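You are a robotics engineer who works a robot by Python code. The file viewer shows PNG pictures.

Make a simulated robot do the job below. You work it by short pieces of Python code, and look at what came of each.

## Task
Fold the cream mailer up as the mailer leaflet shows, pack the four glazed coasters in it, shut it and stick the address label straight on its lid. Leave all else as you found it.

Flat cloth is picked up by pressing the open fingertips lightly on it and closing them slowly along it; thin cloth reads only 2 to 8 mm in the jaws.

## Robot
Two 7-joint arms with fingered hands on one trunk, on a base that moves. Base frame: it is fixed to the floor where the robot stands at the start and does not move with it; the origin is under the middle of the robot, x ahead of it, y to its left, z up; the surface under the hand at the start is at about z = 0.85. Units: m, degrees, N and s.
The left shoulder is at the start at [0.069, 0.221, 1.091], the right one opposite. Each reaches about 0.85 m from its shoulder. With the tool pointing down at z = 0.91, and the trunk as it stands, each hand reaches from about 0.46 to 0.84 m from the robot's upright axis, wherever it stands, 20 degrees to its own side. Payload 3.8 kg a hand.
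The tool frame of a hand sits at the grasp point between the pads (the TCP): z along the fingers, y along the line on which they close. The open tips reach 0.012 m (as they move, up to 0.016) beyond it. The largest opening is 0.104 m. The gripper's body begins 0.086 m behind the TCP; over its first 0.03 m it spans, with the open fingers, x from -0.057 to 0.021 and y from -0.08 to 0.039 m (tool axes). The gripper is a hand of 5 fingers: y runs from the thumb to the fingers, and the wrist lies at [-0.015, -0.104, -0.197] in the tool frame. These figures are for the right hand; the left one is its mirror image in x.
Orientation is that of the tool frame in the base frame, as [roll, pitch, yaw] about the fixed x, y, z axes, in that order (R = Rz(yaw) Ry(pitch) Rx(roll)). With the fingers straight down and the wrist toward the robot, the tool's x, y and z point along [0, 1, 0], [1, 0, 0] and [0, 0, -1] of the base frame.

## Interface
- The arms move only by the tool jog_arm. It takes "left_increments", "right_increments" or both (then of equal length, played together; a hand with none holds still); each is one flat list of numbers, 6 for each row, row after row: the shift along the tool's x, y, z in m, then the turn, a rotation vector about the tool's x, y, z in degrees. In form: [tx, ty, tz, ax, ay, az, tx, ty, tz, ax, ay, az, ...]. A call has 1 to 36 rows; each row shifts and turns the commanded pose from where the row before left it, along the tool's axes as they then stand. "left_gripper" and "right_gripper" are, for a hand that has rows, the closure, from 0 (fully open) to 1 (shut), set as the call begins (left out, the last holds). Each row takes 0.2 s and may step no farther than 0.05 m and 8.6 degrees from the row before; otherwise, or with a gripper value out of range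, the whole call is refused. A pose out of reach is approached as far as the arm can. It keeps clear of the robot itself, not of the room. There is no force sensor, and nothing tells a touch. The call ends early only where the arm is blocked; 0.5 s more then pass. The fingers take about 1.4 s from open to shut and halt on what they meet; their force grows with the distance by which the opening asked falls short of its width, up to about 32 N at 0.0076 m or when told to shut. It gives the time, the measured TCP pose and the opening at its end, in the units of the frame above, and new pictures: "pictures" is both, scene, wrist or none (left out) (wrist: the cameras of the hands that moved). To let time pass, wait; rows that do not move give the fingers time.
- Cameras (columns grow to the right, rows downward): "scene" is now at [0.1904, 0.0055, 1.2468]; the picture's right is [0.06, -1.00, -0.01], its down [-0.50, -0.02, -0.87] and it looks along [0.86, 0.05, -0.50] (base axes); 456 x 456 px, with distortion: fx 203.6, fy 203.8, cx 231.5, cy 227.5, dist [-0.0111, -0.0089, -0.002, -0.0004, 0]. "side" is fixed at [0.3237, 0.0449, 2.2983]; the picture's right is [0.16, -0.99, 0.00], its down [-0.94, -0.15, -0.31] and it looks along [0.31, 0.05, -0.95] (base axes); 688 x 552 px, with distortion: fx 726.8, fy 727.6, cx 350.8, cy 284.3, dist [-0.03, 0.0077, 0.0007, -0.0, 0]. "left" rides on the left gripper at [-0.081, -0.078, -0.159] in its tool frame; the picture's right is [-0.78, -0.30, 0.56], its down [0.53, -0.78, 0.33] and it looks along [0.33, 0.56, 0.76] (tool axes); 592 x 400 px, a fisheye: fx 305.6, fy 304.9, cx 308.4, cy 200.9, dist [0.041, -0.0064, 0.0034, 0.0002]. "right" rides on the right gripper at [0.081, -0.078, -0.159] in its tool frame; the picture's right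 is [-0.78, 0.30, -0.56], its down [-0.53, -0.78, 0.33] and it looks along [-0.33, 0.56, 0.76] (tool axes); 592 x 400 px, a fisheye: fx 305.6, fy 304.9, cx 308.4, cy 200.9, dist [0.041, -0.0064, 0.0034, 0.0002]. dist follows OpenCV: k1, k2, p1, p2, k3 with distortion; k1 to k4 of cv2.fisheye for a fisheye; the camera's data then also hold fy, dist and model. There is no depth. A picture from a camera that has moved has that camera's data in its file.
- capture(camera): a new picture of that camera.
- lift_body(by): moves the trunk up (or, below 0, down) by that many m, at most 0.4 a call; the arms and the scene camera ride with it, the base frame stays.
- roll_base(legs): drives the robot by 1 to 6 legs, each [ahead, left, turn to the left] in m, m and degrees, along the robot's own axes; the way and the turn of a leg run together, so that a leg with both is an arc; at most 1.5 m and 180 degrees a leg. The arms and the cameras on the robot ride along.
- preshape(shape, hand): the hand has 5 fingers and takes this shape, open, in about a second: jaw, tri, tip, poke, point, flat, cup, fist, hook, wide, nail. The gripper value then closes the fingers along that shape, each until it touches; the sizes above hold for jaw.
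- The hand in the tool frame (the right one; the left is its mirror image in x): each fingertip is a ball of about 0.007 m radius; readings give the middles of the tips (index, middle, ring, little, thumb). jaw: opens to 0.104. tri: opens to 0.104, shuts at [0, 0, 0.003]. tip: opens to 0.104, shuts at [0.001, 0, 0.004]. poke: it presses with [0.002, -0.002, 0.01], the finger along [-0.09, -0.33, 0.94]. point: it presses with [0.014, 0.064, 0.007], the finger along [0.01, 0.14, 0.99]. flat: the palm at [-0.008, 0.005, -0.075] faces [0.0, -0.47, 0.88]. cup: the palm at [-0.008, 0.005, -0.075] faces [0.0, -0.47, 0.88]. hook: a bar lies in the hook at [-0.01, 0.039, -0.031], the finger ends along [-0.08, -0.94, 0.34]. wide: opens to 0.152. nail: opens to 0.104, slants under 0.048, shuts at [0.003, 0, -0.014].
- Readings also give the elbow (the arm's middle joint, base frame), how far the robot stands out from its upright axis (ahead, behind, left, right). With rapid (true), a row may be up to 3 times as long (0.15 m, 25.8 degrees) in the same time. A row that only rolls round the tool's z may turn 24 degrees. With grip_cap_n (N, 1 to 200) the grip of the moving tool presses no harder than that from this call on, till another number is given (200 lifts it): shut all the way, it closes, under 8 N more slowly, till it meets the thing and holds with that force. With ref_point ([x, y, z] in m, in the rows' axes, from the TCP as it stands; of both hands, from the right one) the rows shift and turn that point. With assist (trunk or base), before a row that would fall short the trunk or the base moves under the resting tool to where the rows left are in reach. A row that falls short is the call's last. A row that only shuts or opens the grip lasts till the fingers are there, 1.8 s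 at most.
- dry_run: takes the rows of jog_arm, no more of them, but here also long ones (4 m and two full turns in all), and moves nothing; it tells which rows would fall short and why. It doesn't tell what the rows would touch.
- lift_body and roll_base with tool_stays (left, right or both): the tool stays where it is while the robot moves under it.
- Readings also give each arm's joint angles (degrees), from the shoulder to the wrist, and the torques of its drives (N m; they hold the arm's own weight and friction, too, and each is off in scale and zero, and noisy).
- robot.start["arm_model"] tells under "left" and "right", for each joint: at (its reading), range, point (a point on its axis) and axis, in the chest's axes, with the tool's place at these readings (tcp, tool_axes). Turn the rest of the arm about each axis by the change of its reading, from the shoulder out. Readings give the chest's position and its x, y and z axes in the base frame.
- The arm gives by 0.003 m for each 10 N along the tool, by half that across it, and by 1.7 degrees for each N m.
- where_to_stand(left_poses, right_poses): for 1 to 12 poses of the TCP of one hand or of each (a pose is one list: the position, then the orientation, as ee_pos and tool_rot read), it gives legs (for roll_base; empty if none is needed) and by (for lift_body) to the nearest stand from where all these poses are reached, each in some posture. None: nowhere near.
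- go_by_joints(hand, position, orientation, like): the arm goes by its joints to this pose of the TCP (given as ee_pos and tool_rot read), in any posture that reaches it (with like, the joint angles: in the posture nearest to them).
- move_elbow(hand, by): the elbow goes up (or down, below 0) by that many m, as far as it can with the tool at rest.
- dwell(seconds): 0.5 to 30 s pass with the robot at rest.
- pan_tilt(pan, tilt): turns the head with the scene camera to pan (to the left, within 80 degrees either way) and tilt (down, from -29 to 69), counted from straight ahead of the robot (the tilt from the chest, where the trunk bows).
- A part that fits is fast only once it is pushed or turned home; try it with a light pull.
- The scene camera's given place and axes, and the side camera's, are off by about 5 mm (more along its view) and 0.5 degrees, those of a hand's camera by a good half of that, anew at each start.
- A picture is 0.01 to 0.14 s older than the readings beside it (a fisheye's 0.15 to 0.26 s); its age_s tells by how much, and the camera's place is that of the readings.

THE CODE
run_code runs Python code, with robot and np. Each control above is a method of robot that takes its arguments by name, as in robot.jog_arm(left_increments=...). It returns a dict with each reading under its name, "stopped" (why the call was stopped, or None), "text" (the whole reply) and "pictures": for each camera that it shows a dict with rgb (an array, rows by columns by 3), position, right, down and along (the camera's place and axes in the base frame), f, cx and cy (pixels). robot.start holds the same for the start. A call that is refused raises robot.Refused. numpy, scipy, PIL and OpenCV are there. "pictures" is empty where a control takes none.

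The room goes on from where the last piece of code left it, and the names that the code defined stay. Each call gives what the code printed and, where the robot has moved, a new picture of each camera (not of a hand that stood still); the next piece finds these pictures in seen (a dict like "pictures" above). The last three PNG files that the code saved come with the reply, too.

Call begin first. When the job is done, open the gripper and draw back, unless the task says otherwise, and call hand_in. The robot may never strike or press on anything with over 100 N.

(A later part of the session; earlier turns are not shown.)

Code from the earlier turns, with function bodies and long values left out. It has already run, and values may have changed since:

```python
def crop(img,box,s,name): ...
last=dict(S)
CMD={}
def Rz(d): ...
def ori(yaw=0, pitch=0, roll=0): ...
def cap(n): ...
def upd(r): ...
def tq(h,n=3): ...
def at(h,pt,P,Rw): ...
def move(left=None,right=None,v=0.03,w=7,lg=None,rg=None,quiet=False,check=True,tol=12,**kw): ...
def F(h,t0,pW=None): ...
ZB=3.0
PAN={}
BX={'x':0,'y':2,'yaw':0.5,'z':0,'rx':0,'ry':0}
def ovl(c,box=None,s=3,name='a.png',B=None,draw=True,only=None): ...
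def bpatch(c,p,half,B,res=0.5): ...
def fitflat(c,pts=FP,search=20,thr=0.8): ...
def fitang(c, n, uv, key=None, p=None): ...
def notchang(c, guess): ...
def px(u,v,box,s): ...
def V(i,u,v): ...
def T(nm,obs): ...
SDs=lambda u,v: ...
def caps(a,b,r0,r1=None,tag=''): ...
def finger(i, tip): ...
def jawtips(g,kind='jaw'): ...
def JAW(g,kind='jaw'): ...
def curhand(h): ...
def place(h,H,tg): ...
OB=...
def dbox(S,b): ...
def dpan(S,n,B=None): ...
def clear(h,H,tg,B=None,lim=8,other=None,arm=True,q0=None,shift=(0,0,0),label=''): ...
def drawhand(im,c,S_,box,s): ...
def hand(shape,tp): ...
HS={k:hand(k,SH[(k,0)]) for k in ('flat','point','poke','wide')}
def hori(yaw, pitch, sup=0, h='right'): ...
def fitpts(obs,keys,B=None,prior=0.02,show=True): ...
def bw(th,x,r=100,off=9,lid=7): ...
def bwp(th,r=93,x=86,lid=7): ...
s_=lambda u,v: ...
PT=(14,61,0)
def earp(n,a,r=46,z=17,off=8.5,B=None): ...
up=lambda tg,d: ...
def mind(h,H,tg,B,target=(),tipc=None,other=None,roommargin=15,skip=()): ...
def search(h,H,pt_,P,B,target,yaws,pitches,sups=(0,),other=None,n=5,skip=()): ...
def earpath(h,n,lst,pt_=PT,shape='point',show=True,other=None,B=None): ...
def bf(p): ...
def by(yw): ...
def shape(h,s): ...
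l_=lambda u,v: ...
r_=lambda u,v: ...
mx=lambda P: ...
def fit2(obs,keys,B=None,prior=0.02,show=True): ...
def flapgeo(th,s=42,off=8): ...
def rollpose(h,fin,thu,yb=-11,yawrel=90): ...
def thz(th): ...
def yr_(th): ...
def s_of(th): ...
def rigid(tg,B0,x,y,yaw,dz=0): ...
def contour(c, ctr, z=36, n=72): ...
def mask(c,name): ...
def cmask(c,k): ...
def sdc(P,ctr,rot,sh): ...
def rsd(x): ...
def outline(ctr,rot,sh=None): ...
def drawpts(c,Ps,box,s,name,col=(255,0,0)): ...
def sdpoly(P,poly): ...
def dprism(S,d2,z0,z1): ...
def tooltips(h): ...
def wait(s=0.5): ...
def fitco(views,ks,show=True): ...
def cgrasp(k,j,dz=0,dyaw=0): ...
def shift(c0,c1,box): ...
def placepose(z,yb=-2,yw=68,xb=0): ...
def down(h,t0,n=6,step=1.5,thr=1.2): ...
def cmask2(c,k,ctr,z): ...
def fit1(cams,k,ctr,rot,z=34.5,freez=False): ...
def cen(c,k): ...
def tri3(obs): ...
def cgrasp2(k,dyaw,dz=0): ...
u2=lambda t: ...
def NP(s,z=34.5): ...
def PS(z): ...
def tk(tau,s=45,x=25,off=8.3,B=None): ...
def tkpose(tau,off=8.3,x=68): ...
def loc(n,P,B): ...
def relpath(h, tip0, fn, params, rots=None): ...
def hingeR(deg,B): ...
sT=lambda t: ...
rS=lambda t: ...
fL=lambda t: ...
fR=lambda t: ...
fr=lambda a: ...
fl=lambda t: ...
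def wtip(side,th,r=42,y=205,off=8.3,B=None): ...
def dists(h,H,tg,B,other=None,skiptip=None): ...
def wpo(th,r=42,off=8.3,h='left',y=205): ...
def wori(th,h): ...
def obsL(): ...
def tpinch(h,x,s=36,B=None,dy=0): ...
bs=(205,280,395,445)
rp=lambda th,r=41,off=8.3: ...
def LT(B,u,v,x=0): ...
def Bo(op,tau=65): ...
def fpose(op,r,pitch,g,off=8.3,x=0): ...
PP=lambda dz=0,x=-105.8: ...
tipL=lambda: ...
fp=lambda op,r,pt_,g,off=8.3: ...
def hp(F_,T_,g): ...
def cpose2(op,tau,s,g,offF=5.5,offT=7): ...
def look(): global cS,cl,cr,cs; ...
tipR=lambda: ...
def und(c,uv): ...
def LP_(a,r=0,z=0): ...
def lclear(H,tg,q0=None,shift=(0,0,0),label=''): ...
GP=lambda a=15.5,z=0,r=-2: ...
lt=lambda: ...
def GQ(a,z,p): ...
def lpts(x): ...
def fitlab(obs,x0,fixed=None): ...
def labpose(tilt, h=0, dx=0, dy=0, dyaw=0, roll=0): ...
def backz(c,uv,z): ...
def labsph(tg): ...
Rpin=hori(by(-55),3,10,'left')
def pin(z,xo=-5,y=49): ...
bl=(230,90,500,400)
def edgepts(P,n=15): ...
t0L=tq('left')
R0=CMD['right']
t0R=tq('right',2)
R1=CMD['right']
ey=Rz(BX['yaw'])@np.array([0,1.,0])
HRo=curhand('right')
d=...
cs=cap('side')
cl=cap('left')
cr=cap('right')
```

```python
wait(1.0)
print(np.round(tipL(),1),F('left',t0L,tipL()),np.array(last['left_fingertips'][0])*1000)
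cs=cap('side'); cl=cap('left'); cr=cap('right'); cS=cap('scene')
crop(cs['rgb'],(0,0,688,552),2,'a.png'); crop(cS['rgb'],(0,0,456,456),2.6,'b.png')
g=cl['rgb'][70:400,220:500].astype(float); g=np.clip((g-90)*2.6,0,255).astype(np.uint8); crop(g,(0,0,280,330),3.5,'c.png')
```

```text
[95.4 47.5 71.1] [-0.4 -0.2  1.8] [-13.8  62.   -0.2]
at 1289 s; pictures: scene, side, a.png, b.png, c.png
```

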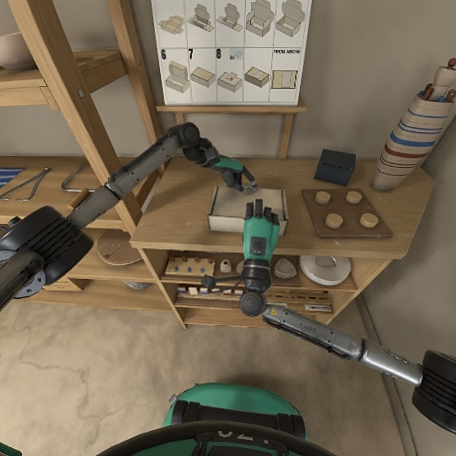

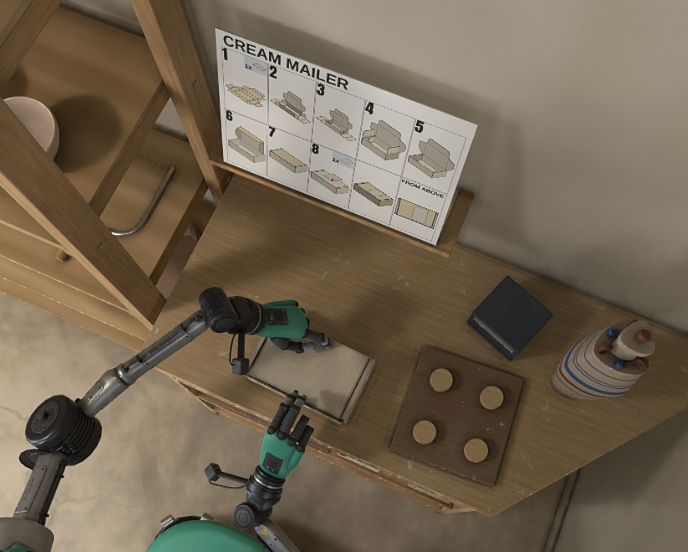

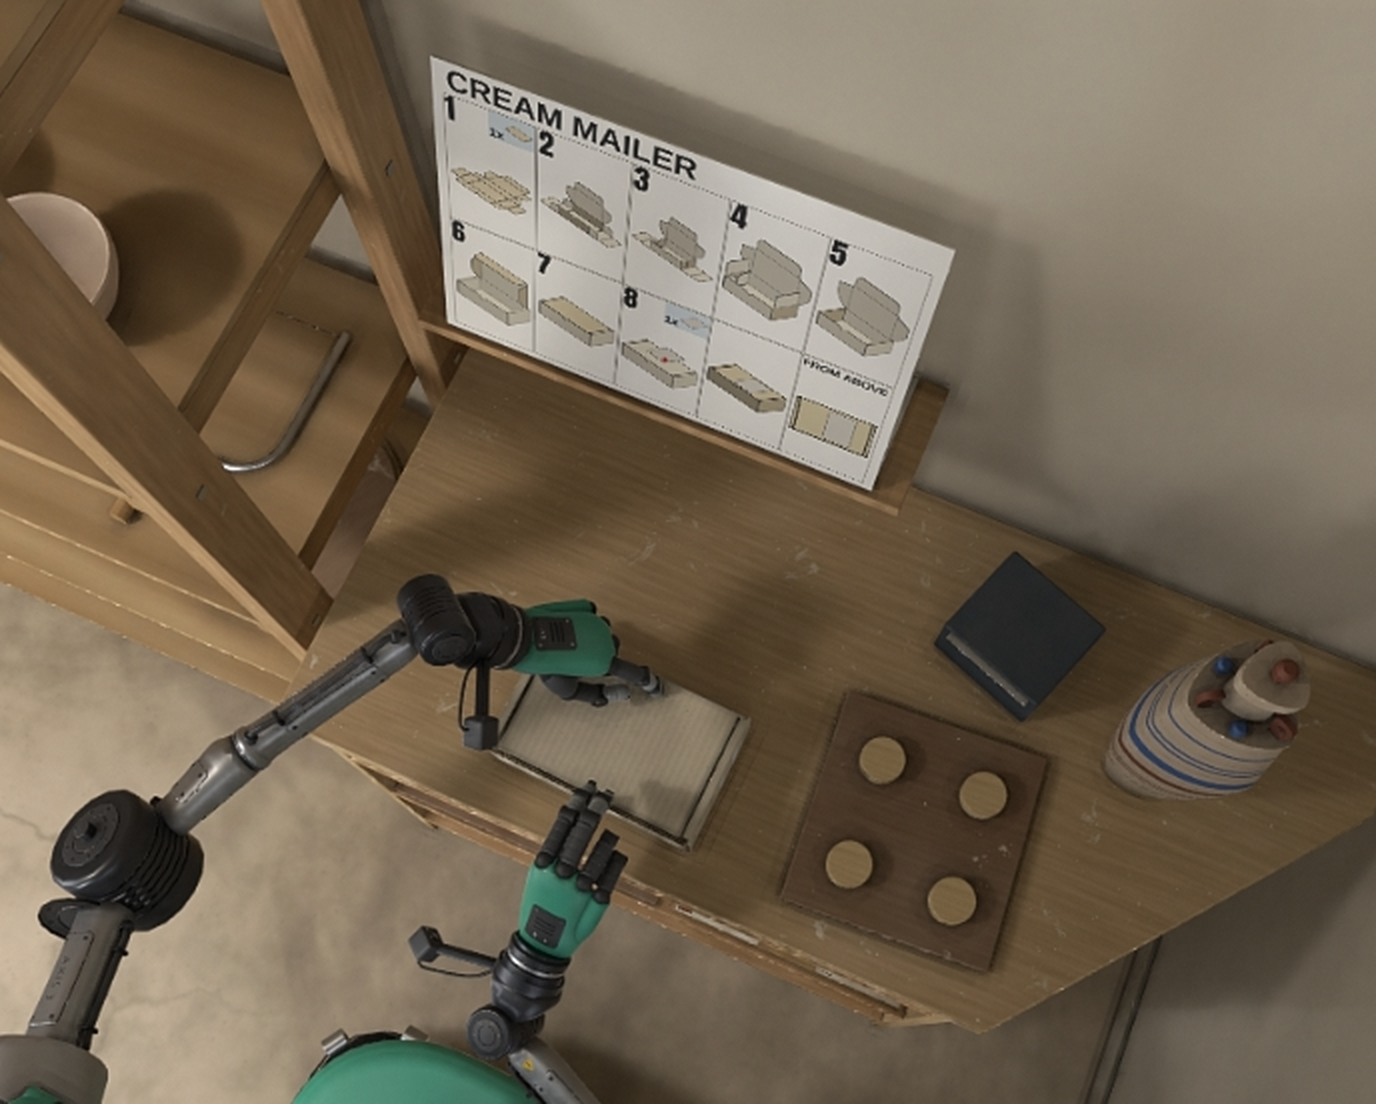

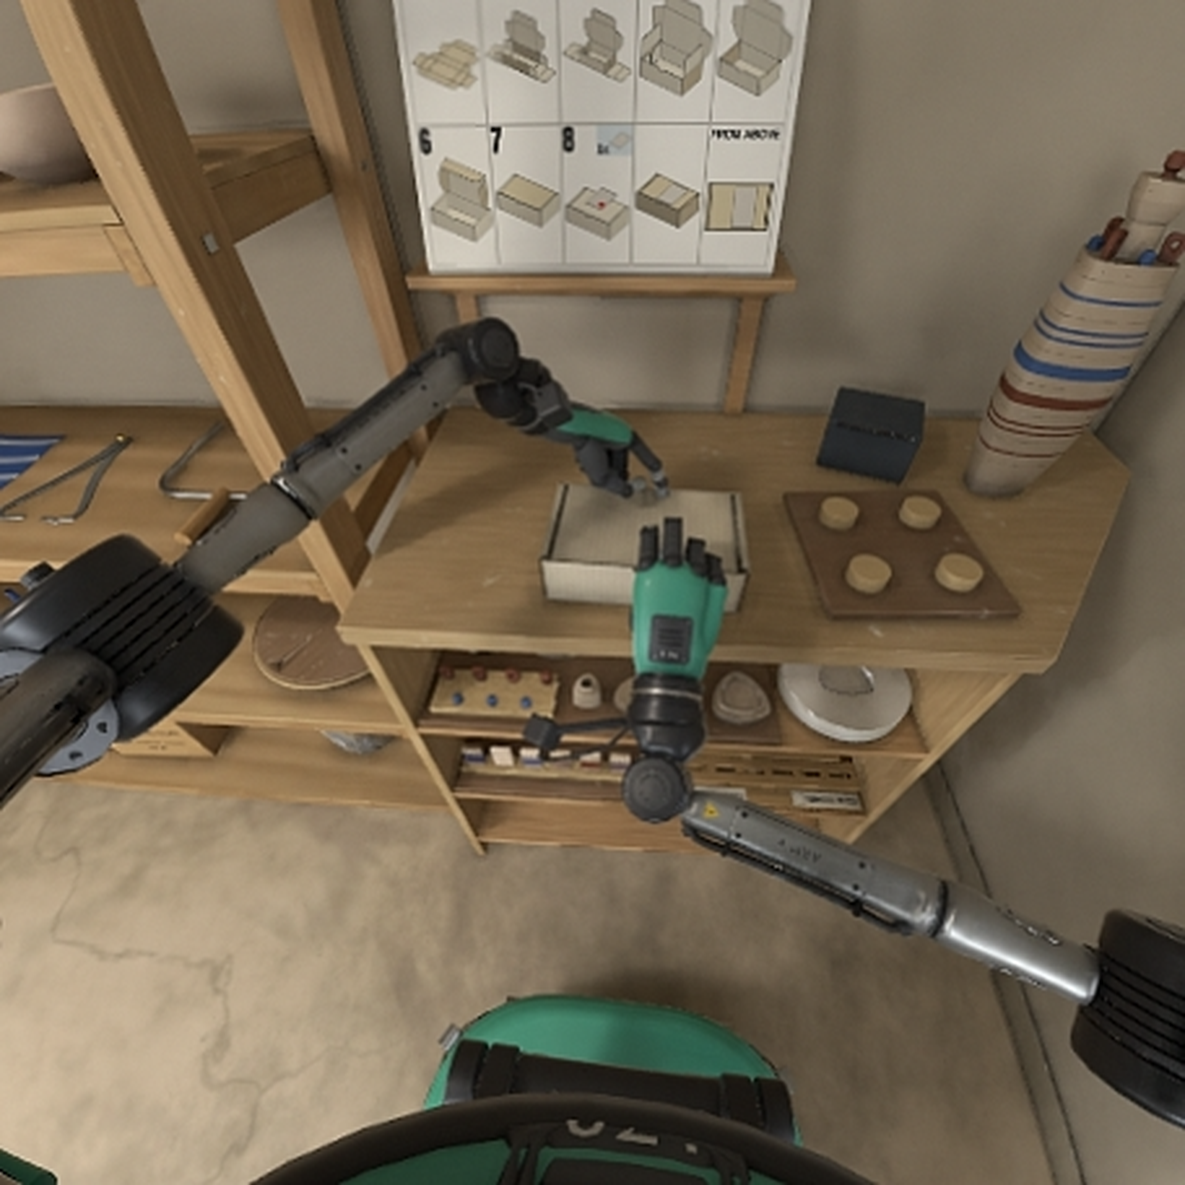

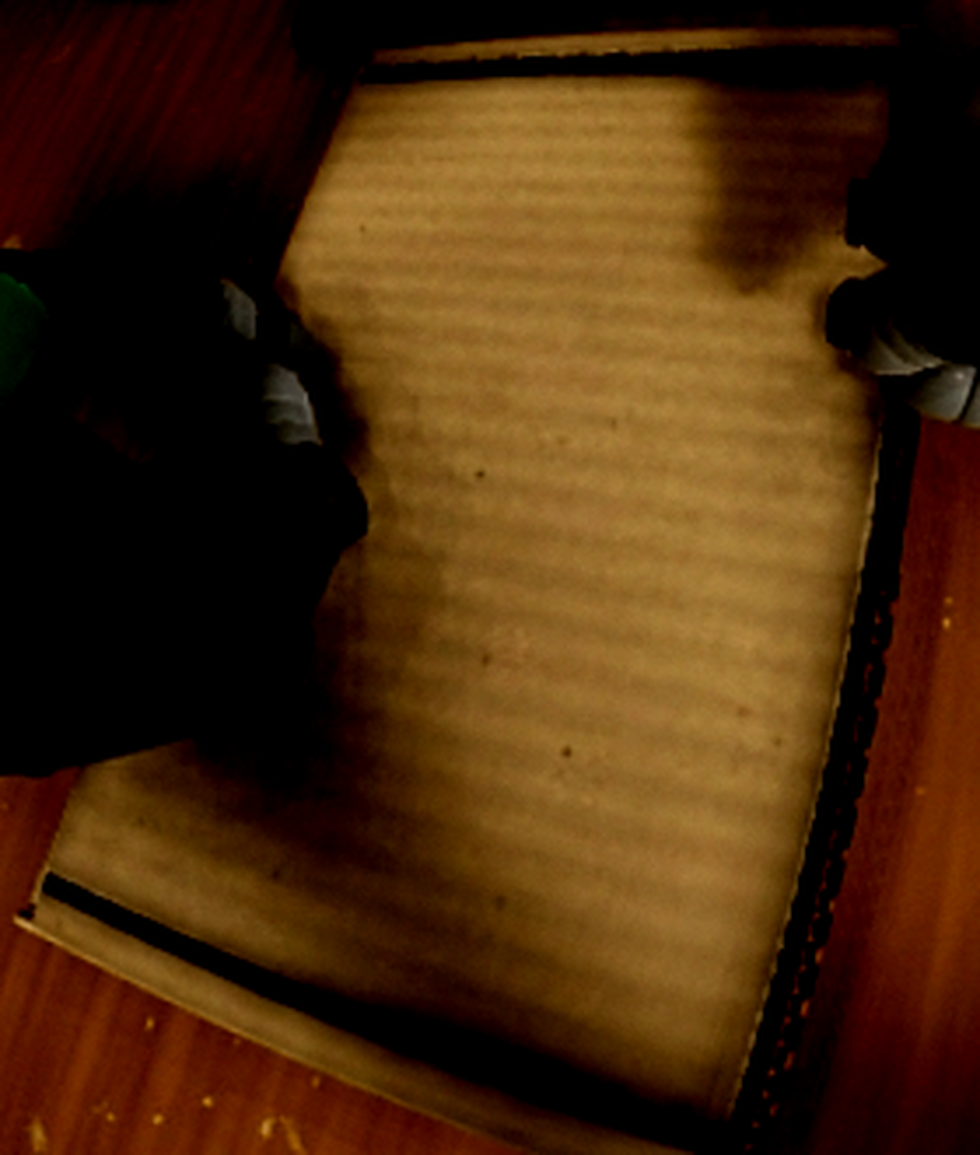

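```python
for z in (71.5,72.5,73.5,75,78):
    move(left=pin(z,y=50.5),v=0.002,quiet=True); wait(0.5)
    print(z,np.round(tipL(),1),np.round(np.array(last['left_fingertips'][0])*1000,1),F('left',t0L,tipL()))
cs=cap('side'); cl=cap('left'); cr=cap('right')
crop(cl['rgb'],bl,3.5,'c.png'); crop(cs['rgb'],bs,6,'a.png')
```

```text
71.5 [98.5 46.4 72.4] [-14.6  63.3  -0.6] [-0.3 -0.2  0.8]
72.5 [98.1 46.3 73.4] [-14.6  63.3  -0.6] [-0.1  0.   0.3]
73.5 [96.9 46.2 71.9] [-13.9  62.2   0.6] [-0.2 -0.   0.2]
75 [96.5 46.1 74.1] [-13.9  62.2   0.6] [-0.1  0.   0.1]
78 [96.6 46.2 77.6] [-13.9  62.2   0.6] [-0.   0.   0.1]
at 1294 s; pictures: scene, left, side, c.png, a.png
```

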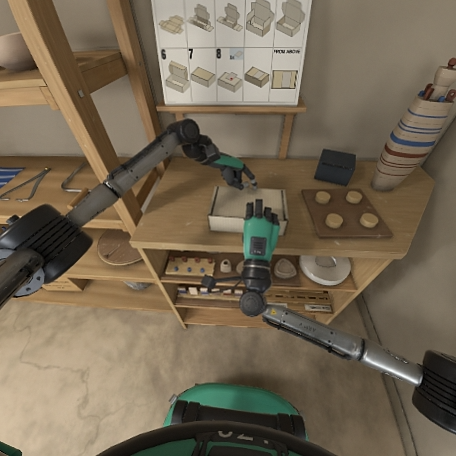

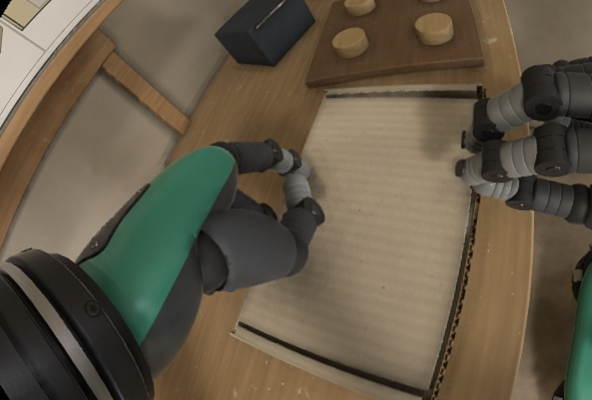

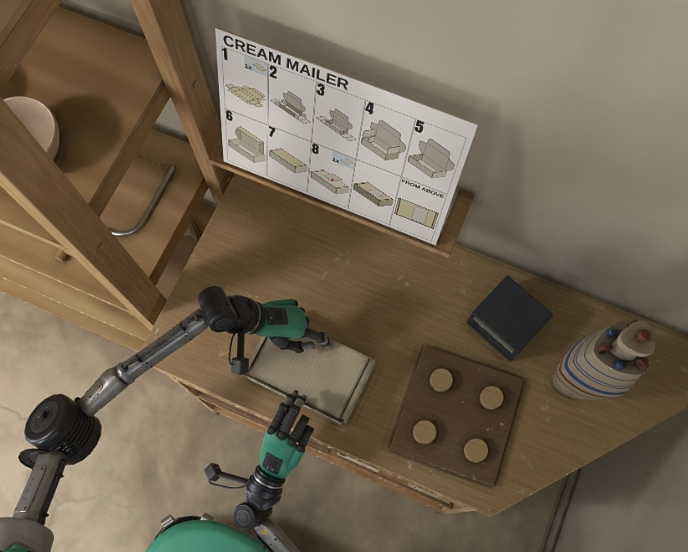

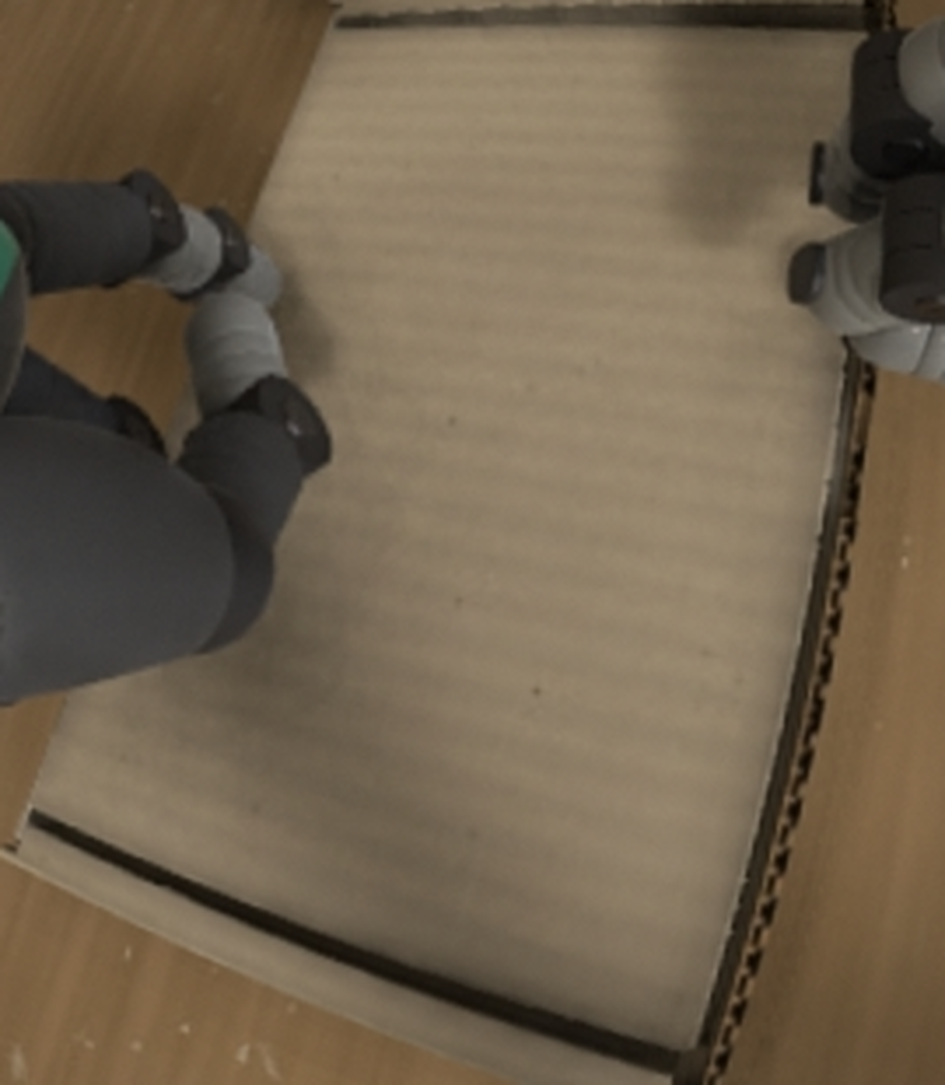

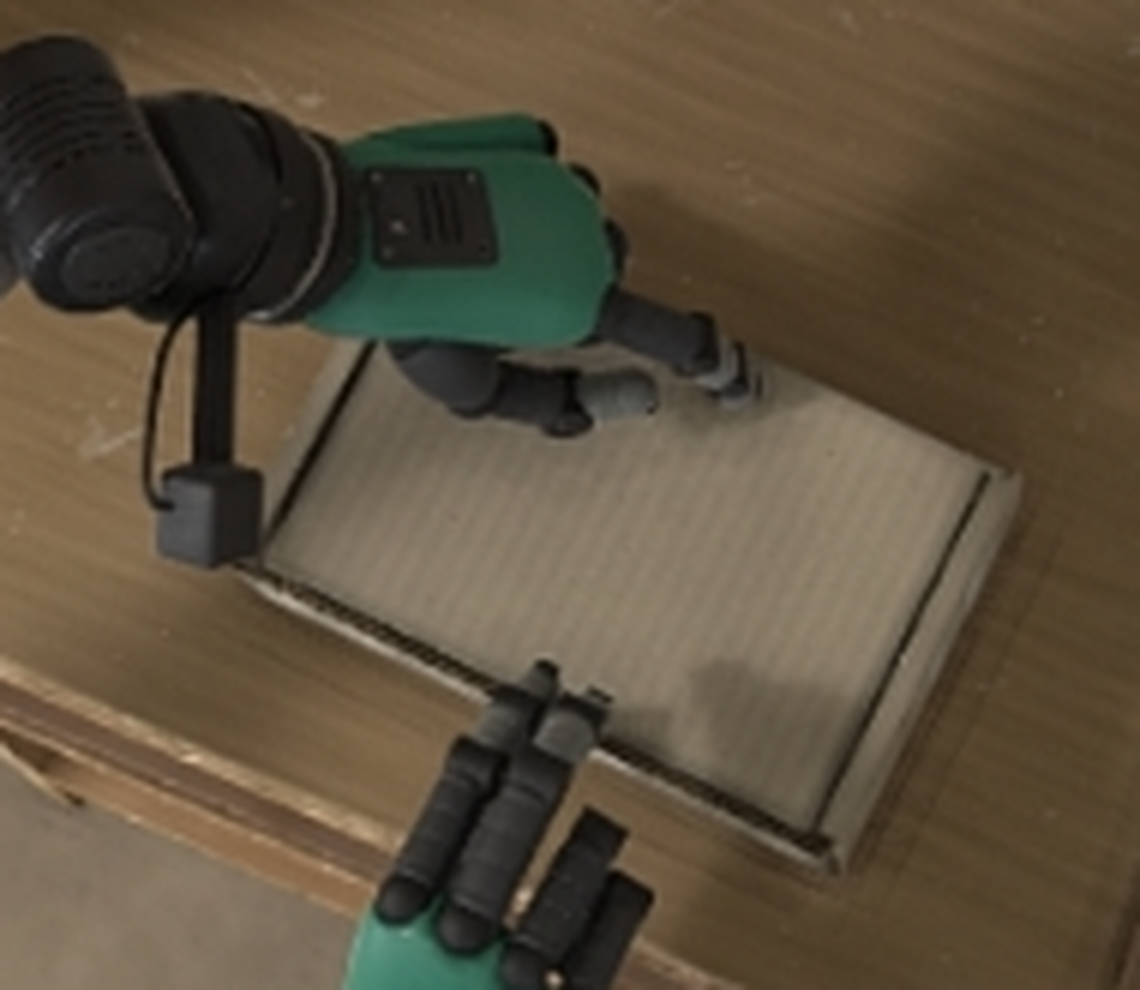

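```python
print([l for l in last['text'].split('\n') if l.startswith('head')])
a=pin(130,y=50.5); b=at('left',PT,bf((-80,30,150)),Rpin)
move(left=[a,b],right=up(CMD['right'],(10,-50,30)),v=0.02)
wait(0.5)
cs=cap('side'); cl=cap('left'); cr=cap('right'); cS=cap('scene')
crop(cs['rgb'],(0,0,688,552),2,'a.png'); crop(cl['rgb'],(0,0,592,400),2,'b.png'); crop(cr['rgb'],(0,0,592,400),2,'c.png')
```

```text
['head pan, tilt: [6.1, 39.9]']
left at [-54.8  -1.8 145.6] dev [ 0.2 -1.7  0.6] [-0.1  0.4 -0.2] w 0.0959 q [73.0, 35.9, -46.7, 75.0, 85.0, -77.3, -20.4]
right at [ 107.8 -126.5  125. ] dev [ 0.5  1.3 -1.1] [ 0.2 -0.1 -0.1] w 0.0131 q [32.8, 30.2, -74.6, 114.6, -82.8, -77.2, 94.8]
at 1297 s; pictures: scene, right, left, side, a.png, b.png, c.png
```

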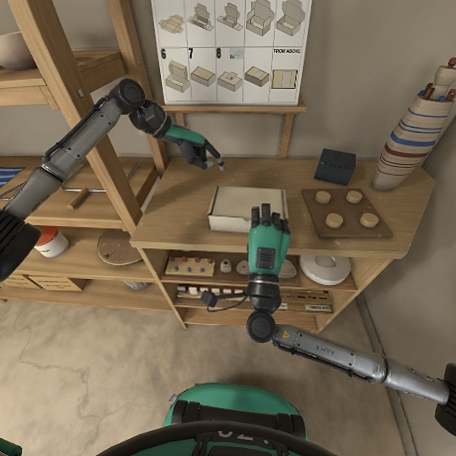

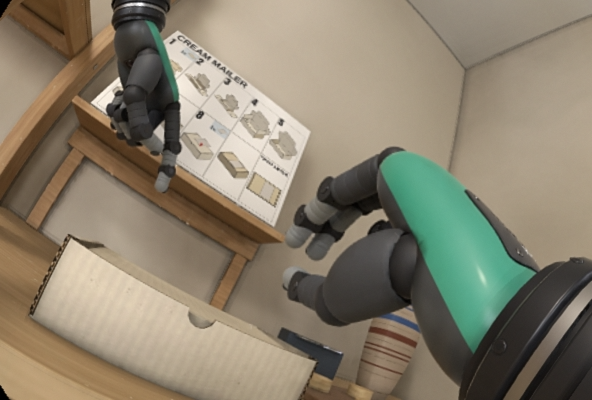

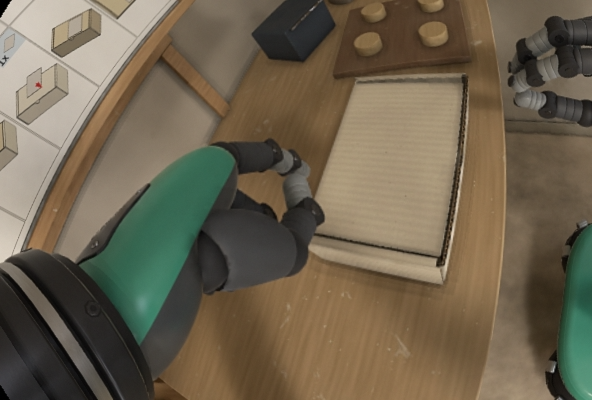

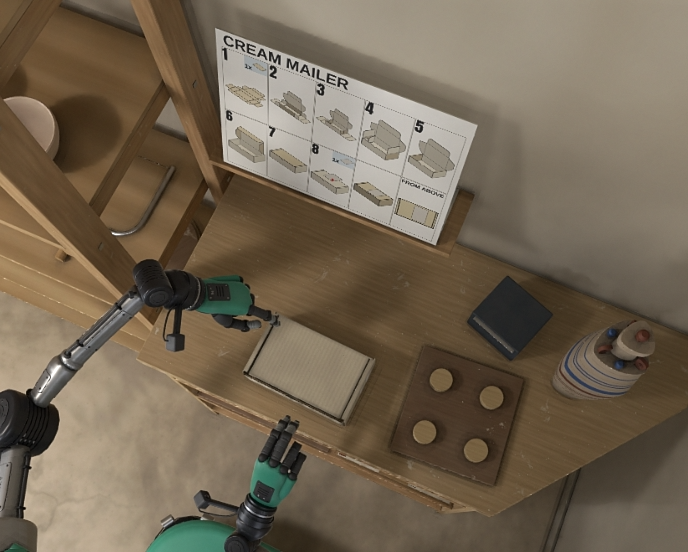

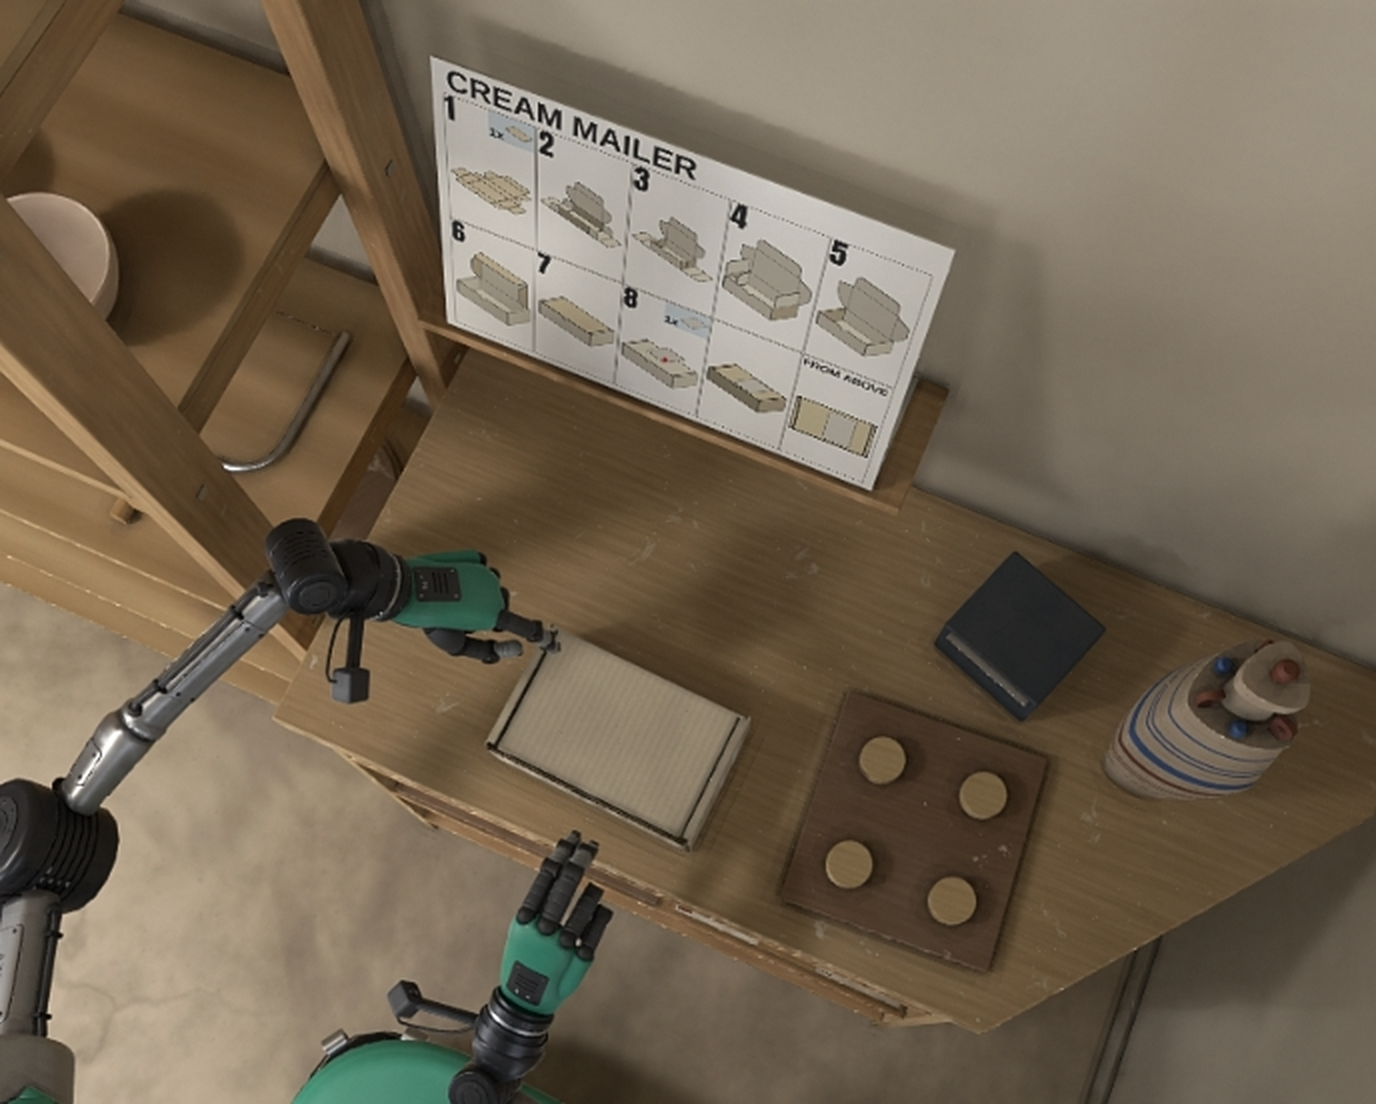

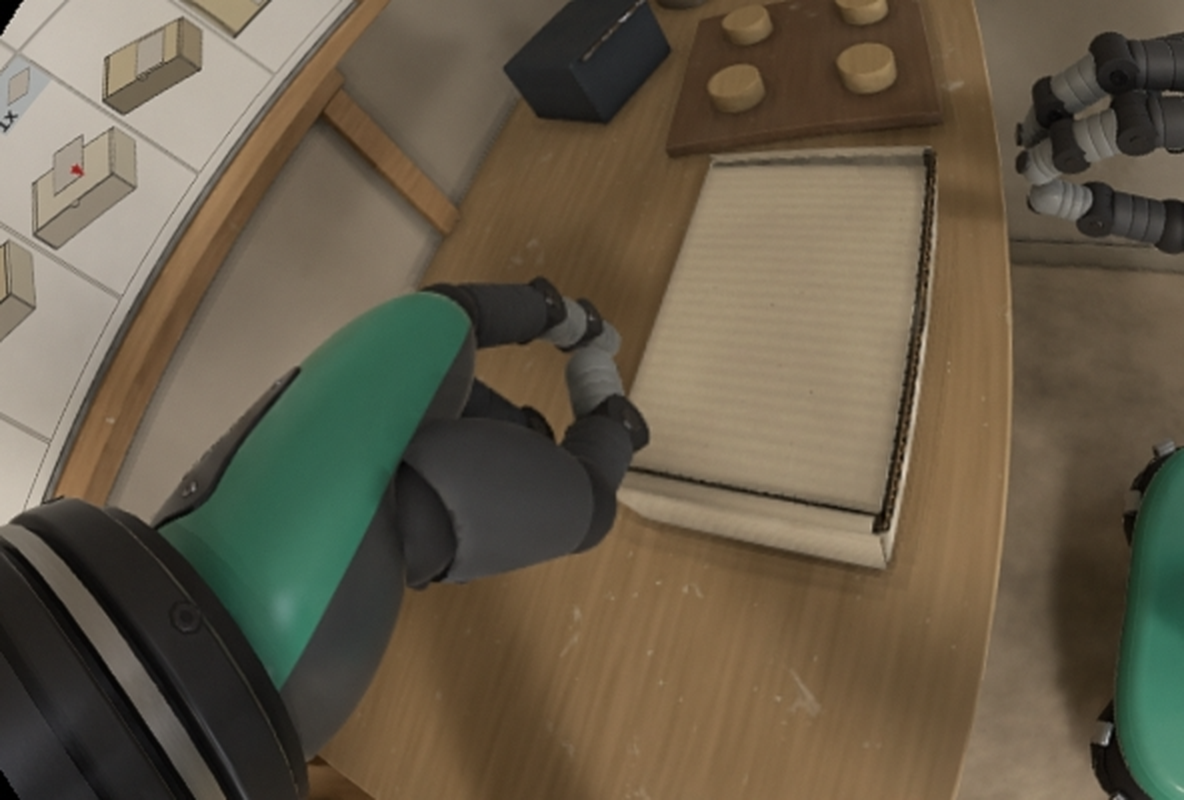

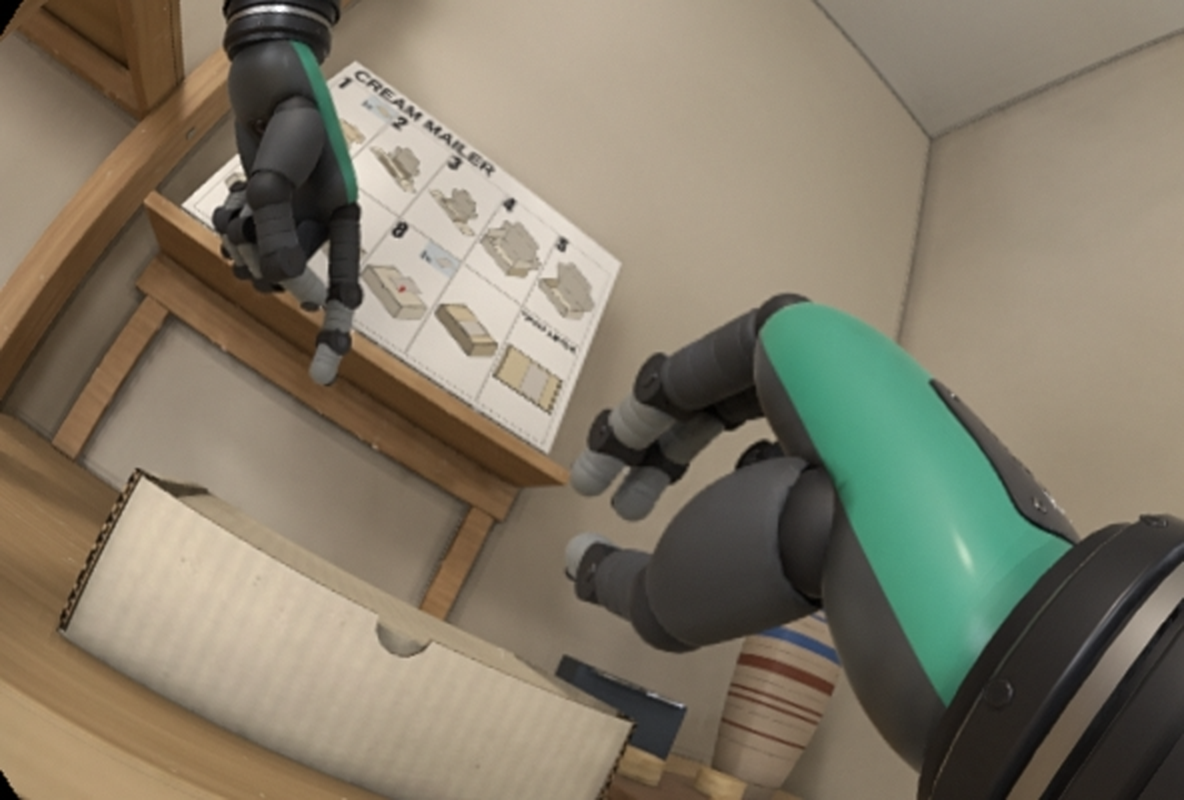

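```python
ims=[]
for p,t in ((60,65),(-60,65),(0,69),(6.1,39.9)):
    r=upd(robot.pan_tilt(pan=p,tilt=t)); ims.append(r['pictures']['scene']['rgb'])
im=np.vstack([np.hstack(ims[:2]),np.hstack(ims[2:])]); crop(im,(0,0,912,912),1.5,'a.png')
print(PAN); print(ZB); print(OB)
```

```text
{'floor': (None, array([[-108.5,  -66.3,    0. ],
       [ 108.5,  -66.3,    0. ],
       [ 108.5,   66.3,    0. ],
       [-108.5,   66.3,    0. ]]), None, None), 'front': ('floor', array([[-104.5,  -66.3,    0. ],
       [-104.5, -129.5,    0. ],
       [ -10. , -129.5,    0. ],
       [  -7. , -122. ,    0. ],
       [   0. , -119. ,    0. ],
       [   7. , -122. ,    0. ],
       [  10. , -129.5,    0. ],
       [ 104.5, -129.5,    0. ],
       [ 104.5,  -66.3,    0. ]]), (0, -66.3, 0), (-1, 0, 0)), 'back': ('floor', array([[-104.5,   66.3,    0. ],
       [-104.5,  129.5,    0. ],
       [ 104.5,  129.5,    0. ],
       [ 104.5,   66.3,    0. ]]), (0, 66.3, 0), (1, 0, 0)), 'lid': ('back', array([[-96.5, 129.5,   0. ],
       [-96.5, 259. ,   0. ],
       [ 96.5, 259. ,   0. ],
       [ 96.5, 129.5,   0. ]]), (0, 129.5, 0), (1, 0, 0)), 'tuck': ('lid', array([[-92., 259.,   0.],
       [-92., 297.,   0.],
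       [-86., 311.,   0.],
       [-72., 317.,   0.],
       [ 72., 317.,   0.],
       [ 86., 311.,   0.],
       [ 92., 297.,   0.],
       [ 92., 259.,   0.]]), (0, 259, 0), (1, 0, 0)), 'earFR': ('front', array([[ 104.5,  -70. ,    0. ],
       [ 164. ,  -70. ,    0. ],
       [ 167.5,  -73. ,    0. ],
       [ 167.5, -112. ,    0. ],
       [ 143. , -125.5,    0. ],
       [ 104.5, -127.5,    0. ]]), (104.5, 0, 0), (0, -1, 0)), 'earBR': ('back', array([[104.5,  70. ,   0. ],
       [164. ,  70. ,   0. ],
       [167.5,  73. ,   0. ],
       [167.5, 112. ,   0. ],
       [143. , 125.5,   0. ],
       [104.5, 127.5,   0. ]]), (104.5, 0, 0), (0, -1, 0)), 'sideR': ('floor', array([[108.5, -68. ,   0. ],
       [172. , -68. ,   0. ],
       [172. ,  68. ,   0. ],
       [108.5,  68. ,   0. ]]), (108.5, 0, 0), (0, -1, 0)), 'brR': ('sideR', array([[172. , -63.5,   0. ],
       [177.5, -63.5,   0. ],
       [177.5,  63.5,   0. ],
       [172. ,  63.5,   0. ]]), (172, 0, 0), (0, -1, 0)), 'inR': ('brR', array([[177.5, -63.5,   0. ],
       [239.5, -61. ,   0. ],
       [239.5, -48. ,   0. ],
       [242.5, -47. ,   0. ],
       [242.5, -24. ,   0. ],
       [239.5, -23. ,   0. ],
       [239.5,  23. ,   0. ],
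       [242.5,  24. ,   0. ],
       [242.5,  47. ,   0. ],
       [239.5,  48. ,   0. ],
       [239.5,  61. ,   0. ],
       [177.5,  63.5,   0. ]]), (177.5, 0, 0), (0, -1, 0)), 'wingR': ('lid', array([[ 96. , 133. ,   0. ],
       [106. , 134.5,   0. ],
       [120. , 143. ,   0. ],
       [135. , 162. ,   0. ],
       [150.5, 188. ,   0. ],
       [150.5, 234. ,   0. ],
       [ 96. , 253.5,   0. ]]), (96, 0, 0), (0, -1, 0)), 'earFL': ('front', array([[-104.5,  -70. ,    0. ],
       [-164. ,  -70. ,    0. ],
       [-167.5,  -73. ,    0. ],
       [-167.5, -112. ,    0. ],
       [-143. , -125.5,    0. ],
       [-104.5, -127.5,    0. ]]), (-104.5, 0, 0), (0, 1, 0)), 'earBL': ('back', array([[-104.5,   70. ,    0. ],
       [-164. ,   70. ,    0. ],
       [-167.5,   73. ,    0. ],
       [-167.5,  112. ,    0. ],
       [-143. ,  125.5,    0. ],
       [-104.5,  127.5,    0. ]]), (-104.5, 0, 0), (0, 1, 0)), 'sideL': ('floor', array([[-108.5,  -68. ,    0. ],
       [-172. ,  -68. ,    0. ],
       [-172. ,   68. ,    0. ],
       [-108.5,   68. ,    0. ]]), (-108.5, 0, 0), (0, 1, 0)), 'brL': ('sideL', array([[-172. ,  -63.5,    0. ],
       [-177.5,  -63.5,    0. ],
       [-177.5,   63.5,    0. ],
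       [-172. ,   63.5,    0. ]]), (-172, 0, 0), (0, 1, 0)), 'inL': ('brL', array([[-177.5,  -63.5,    0. ],
       [-239.5,  -61. ,    0. ],
       [-239.5,  -48. ,    0. ],
       [-242.5,  -47. ,    0. ],
       [-242.5,  -24. ,    0. ],
       [-239.5,  -23. ,    0. ],
       [-239.5,   23. ,    0. ],
       [-242.5,   24. ,    0. ],
       [-242.5,   47. ,    0. ],
       [-239.5,   48. ,    0. ],
       [-239.5,   61. ,    0. ],
       [-177.5,   63.5,    0. ]]), (-177.5, 0, 0), (0, 1, 0)), 'wingL': ('lid', array([[ -96. ,  133. ,    0. ],
       [-106. ,  134.5,    0. ],
       [-120. ,  143. ,    0. ],
       [-135. ,  162. ,    0. ],
       [-150.5,  188. ,    0. ],
       [-150.5,  234. ,    0. ],
       [ -96. ,  253.5,    0. ]]), (-96, 0, 0), (0, 1, 0))}
3.0
{'table': ((-258, -122, -25), (800, 380, 2)), 'tray': ((265, -75, 0), (495, 165, 15)), 'disp': ((322, 184, 0), (400, 335, 79)), 'post': ((-320, -65, -800), (-272, 20, 1500)), 'ledge': ((-235, 235, 222), (245, 380, 560)), 'vase': ((520, 150, 0), (640, 290, 330)), 'rack': ((-1200, -70, -800), (-300, 380, 1500)), 'coast': ((300, -45, 0), (465, 128, 31)), 'disp2': ((380, 163, 0), (475, 330, 79))}
at 1304 s; pictures: scene, side, a.png
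```

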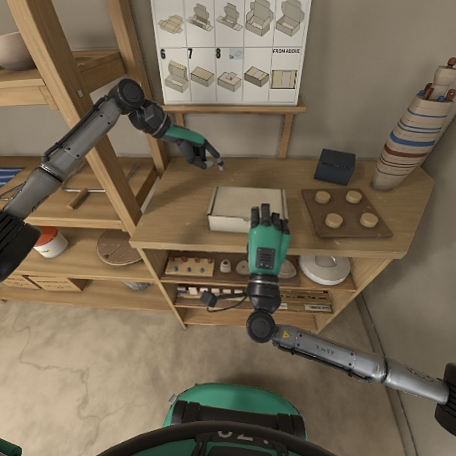

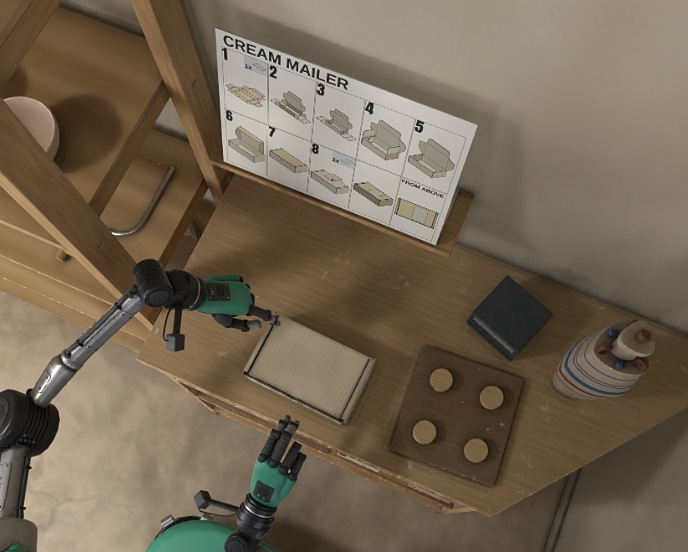

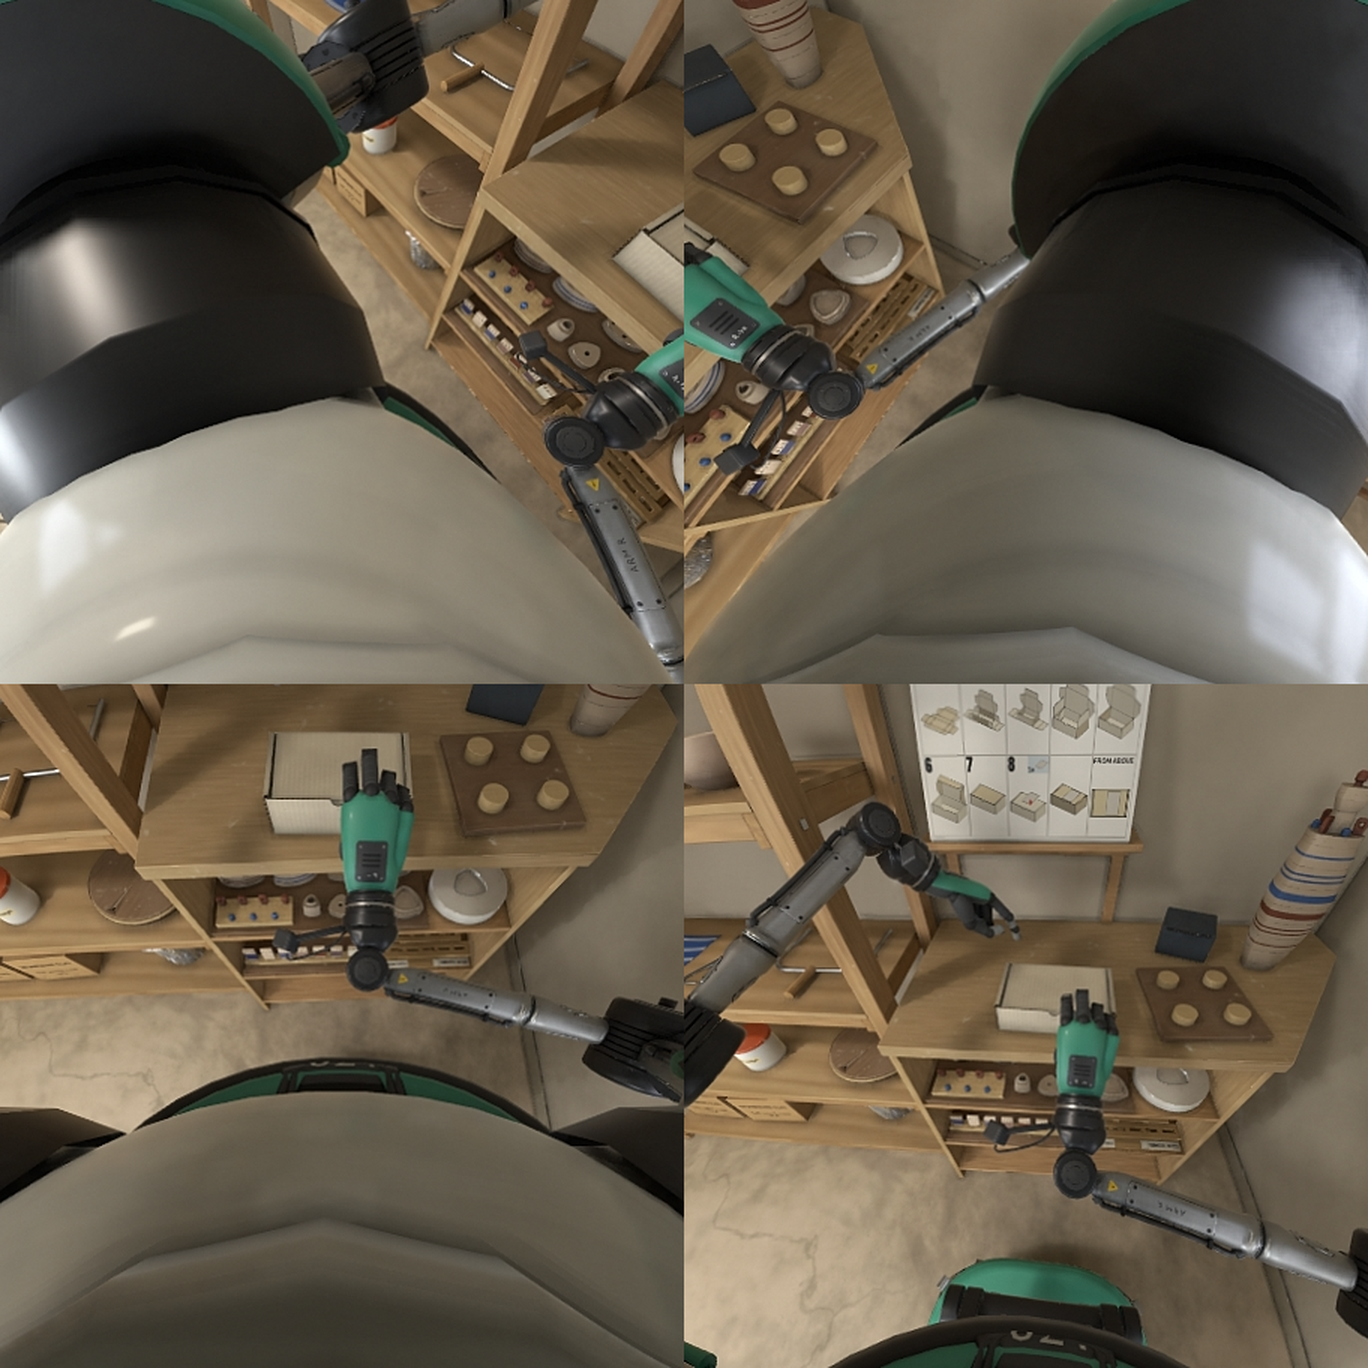

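```python
br=(10,215,340,400)
ovl(cr,br,3.5,'a.png',BX,only=['front','lid'])
HP=HS['point']
for pitch in (45,55,65,75):
    tg=at('right',PT,bf((0,-70,63)),ori(BX['yaw'],pitch))
    clear('right',HP,tg,BX,lim=25,label='p%d'%pitch)
for yaw,pitch,sup in ((-55,3,10),(-70,3,10),(-70,10,0),(-80,10,10),(-70,20,-20),(-80,20,-10),(-60,10,-30)):
    tg=at('left',PT,bf((-15,76.5,54)),hori(by(yaw),pitch,sup,'left'))
    clear('left',HP,tg,Bo(20,100),lim=14,label=str((yaw,pitch,sup)))
```

```text
p45 r [92, -118, 20] q[31, 26, -70, 115, -48, -75, 80] front/i -1; lid/i 1; tuck/i 1
p55 r [92, -110, 13] q[30, 26, -72, 108, -62, -72, 90] TABLE/t 21; front/i -1; lid/i 1; tuck/i 1
p65 r [93, -101, 8] q[31, 24, -75, 99, -76, -73, 101] TABLE/t 10; front/i -1; lid/i 1; tuck/i 1
p75 r [93, -91, 4] q[33, 21, -78, 88, -86, -77, 112] TABLE/t -3; front/i -1; lid/i 1; tuck/i 1
(-55, 3, 10) l [11, 45, 49] q[72, 20, -52, 54, 81, -66, -29] back/i -0; lid/t -10; earBL/r 14; sideL/r 14; brL/r 12; inL/r 12; wingL/m 8
(-70, 3, 10) l [6, 60, 49] q[86, 3, -48, 12, 87, -75, -64] back/i -0; lid/t -8; wingL/t 9
(-70, 10, 0) l [6, 66, 43] q[74, 14, -46, 37, 88, -69, -64] back/i -1; lid/t -10; earBL/t 11; sideL/t 11; brL/t 8; inL/t 8; wingL/t -1
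(-80, 10, 10) l [6, 71, 42] IK FAIL 13 6 q[85, 5, -56, 11, 103, -75, -77] back/t -5; lid/t -10; earBL/t 10; sideL/t 9; brL/t 7; inL/t 7; wingL/t 2
(-70, 20, -20) l [6, 76, 40] q[62, 22, -42, 58, 90, -55, -78] back/i -6; lid/t -9; earBL/t -5; sideL/t -4; brL/t -8; inL/t -8; wingL/t -11
(-80, 20, -10) l [8, 82, 36] q[81, 6, -41, 12, 100, -72, -100] back/t -7; lid/t -10; earBL/t -6; sideL/t -7; brL/t -8; inL/t -8; wingL/t -9
(-60, 10, -30) l [5, 68, 54] q[65, 30, -55, 74, 70, -48, -52] back/i -6; lid/t -11; brL/t 11; inL/t 11; wingL/t -4
at 1304 s; pictures: a.png
```

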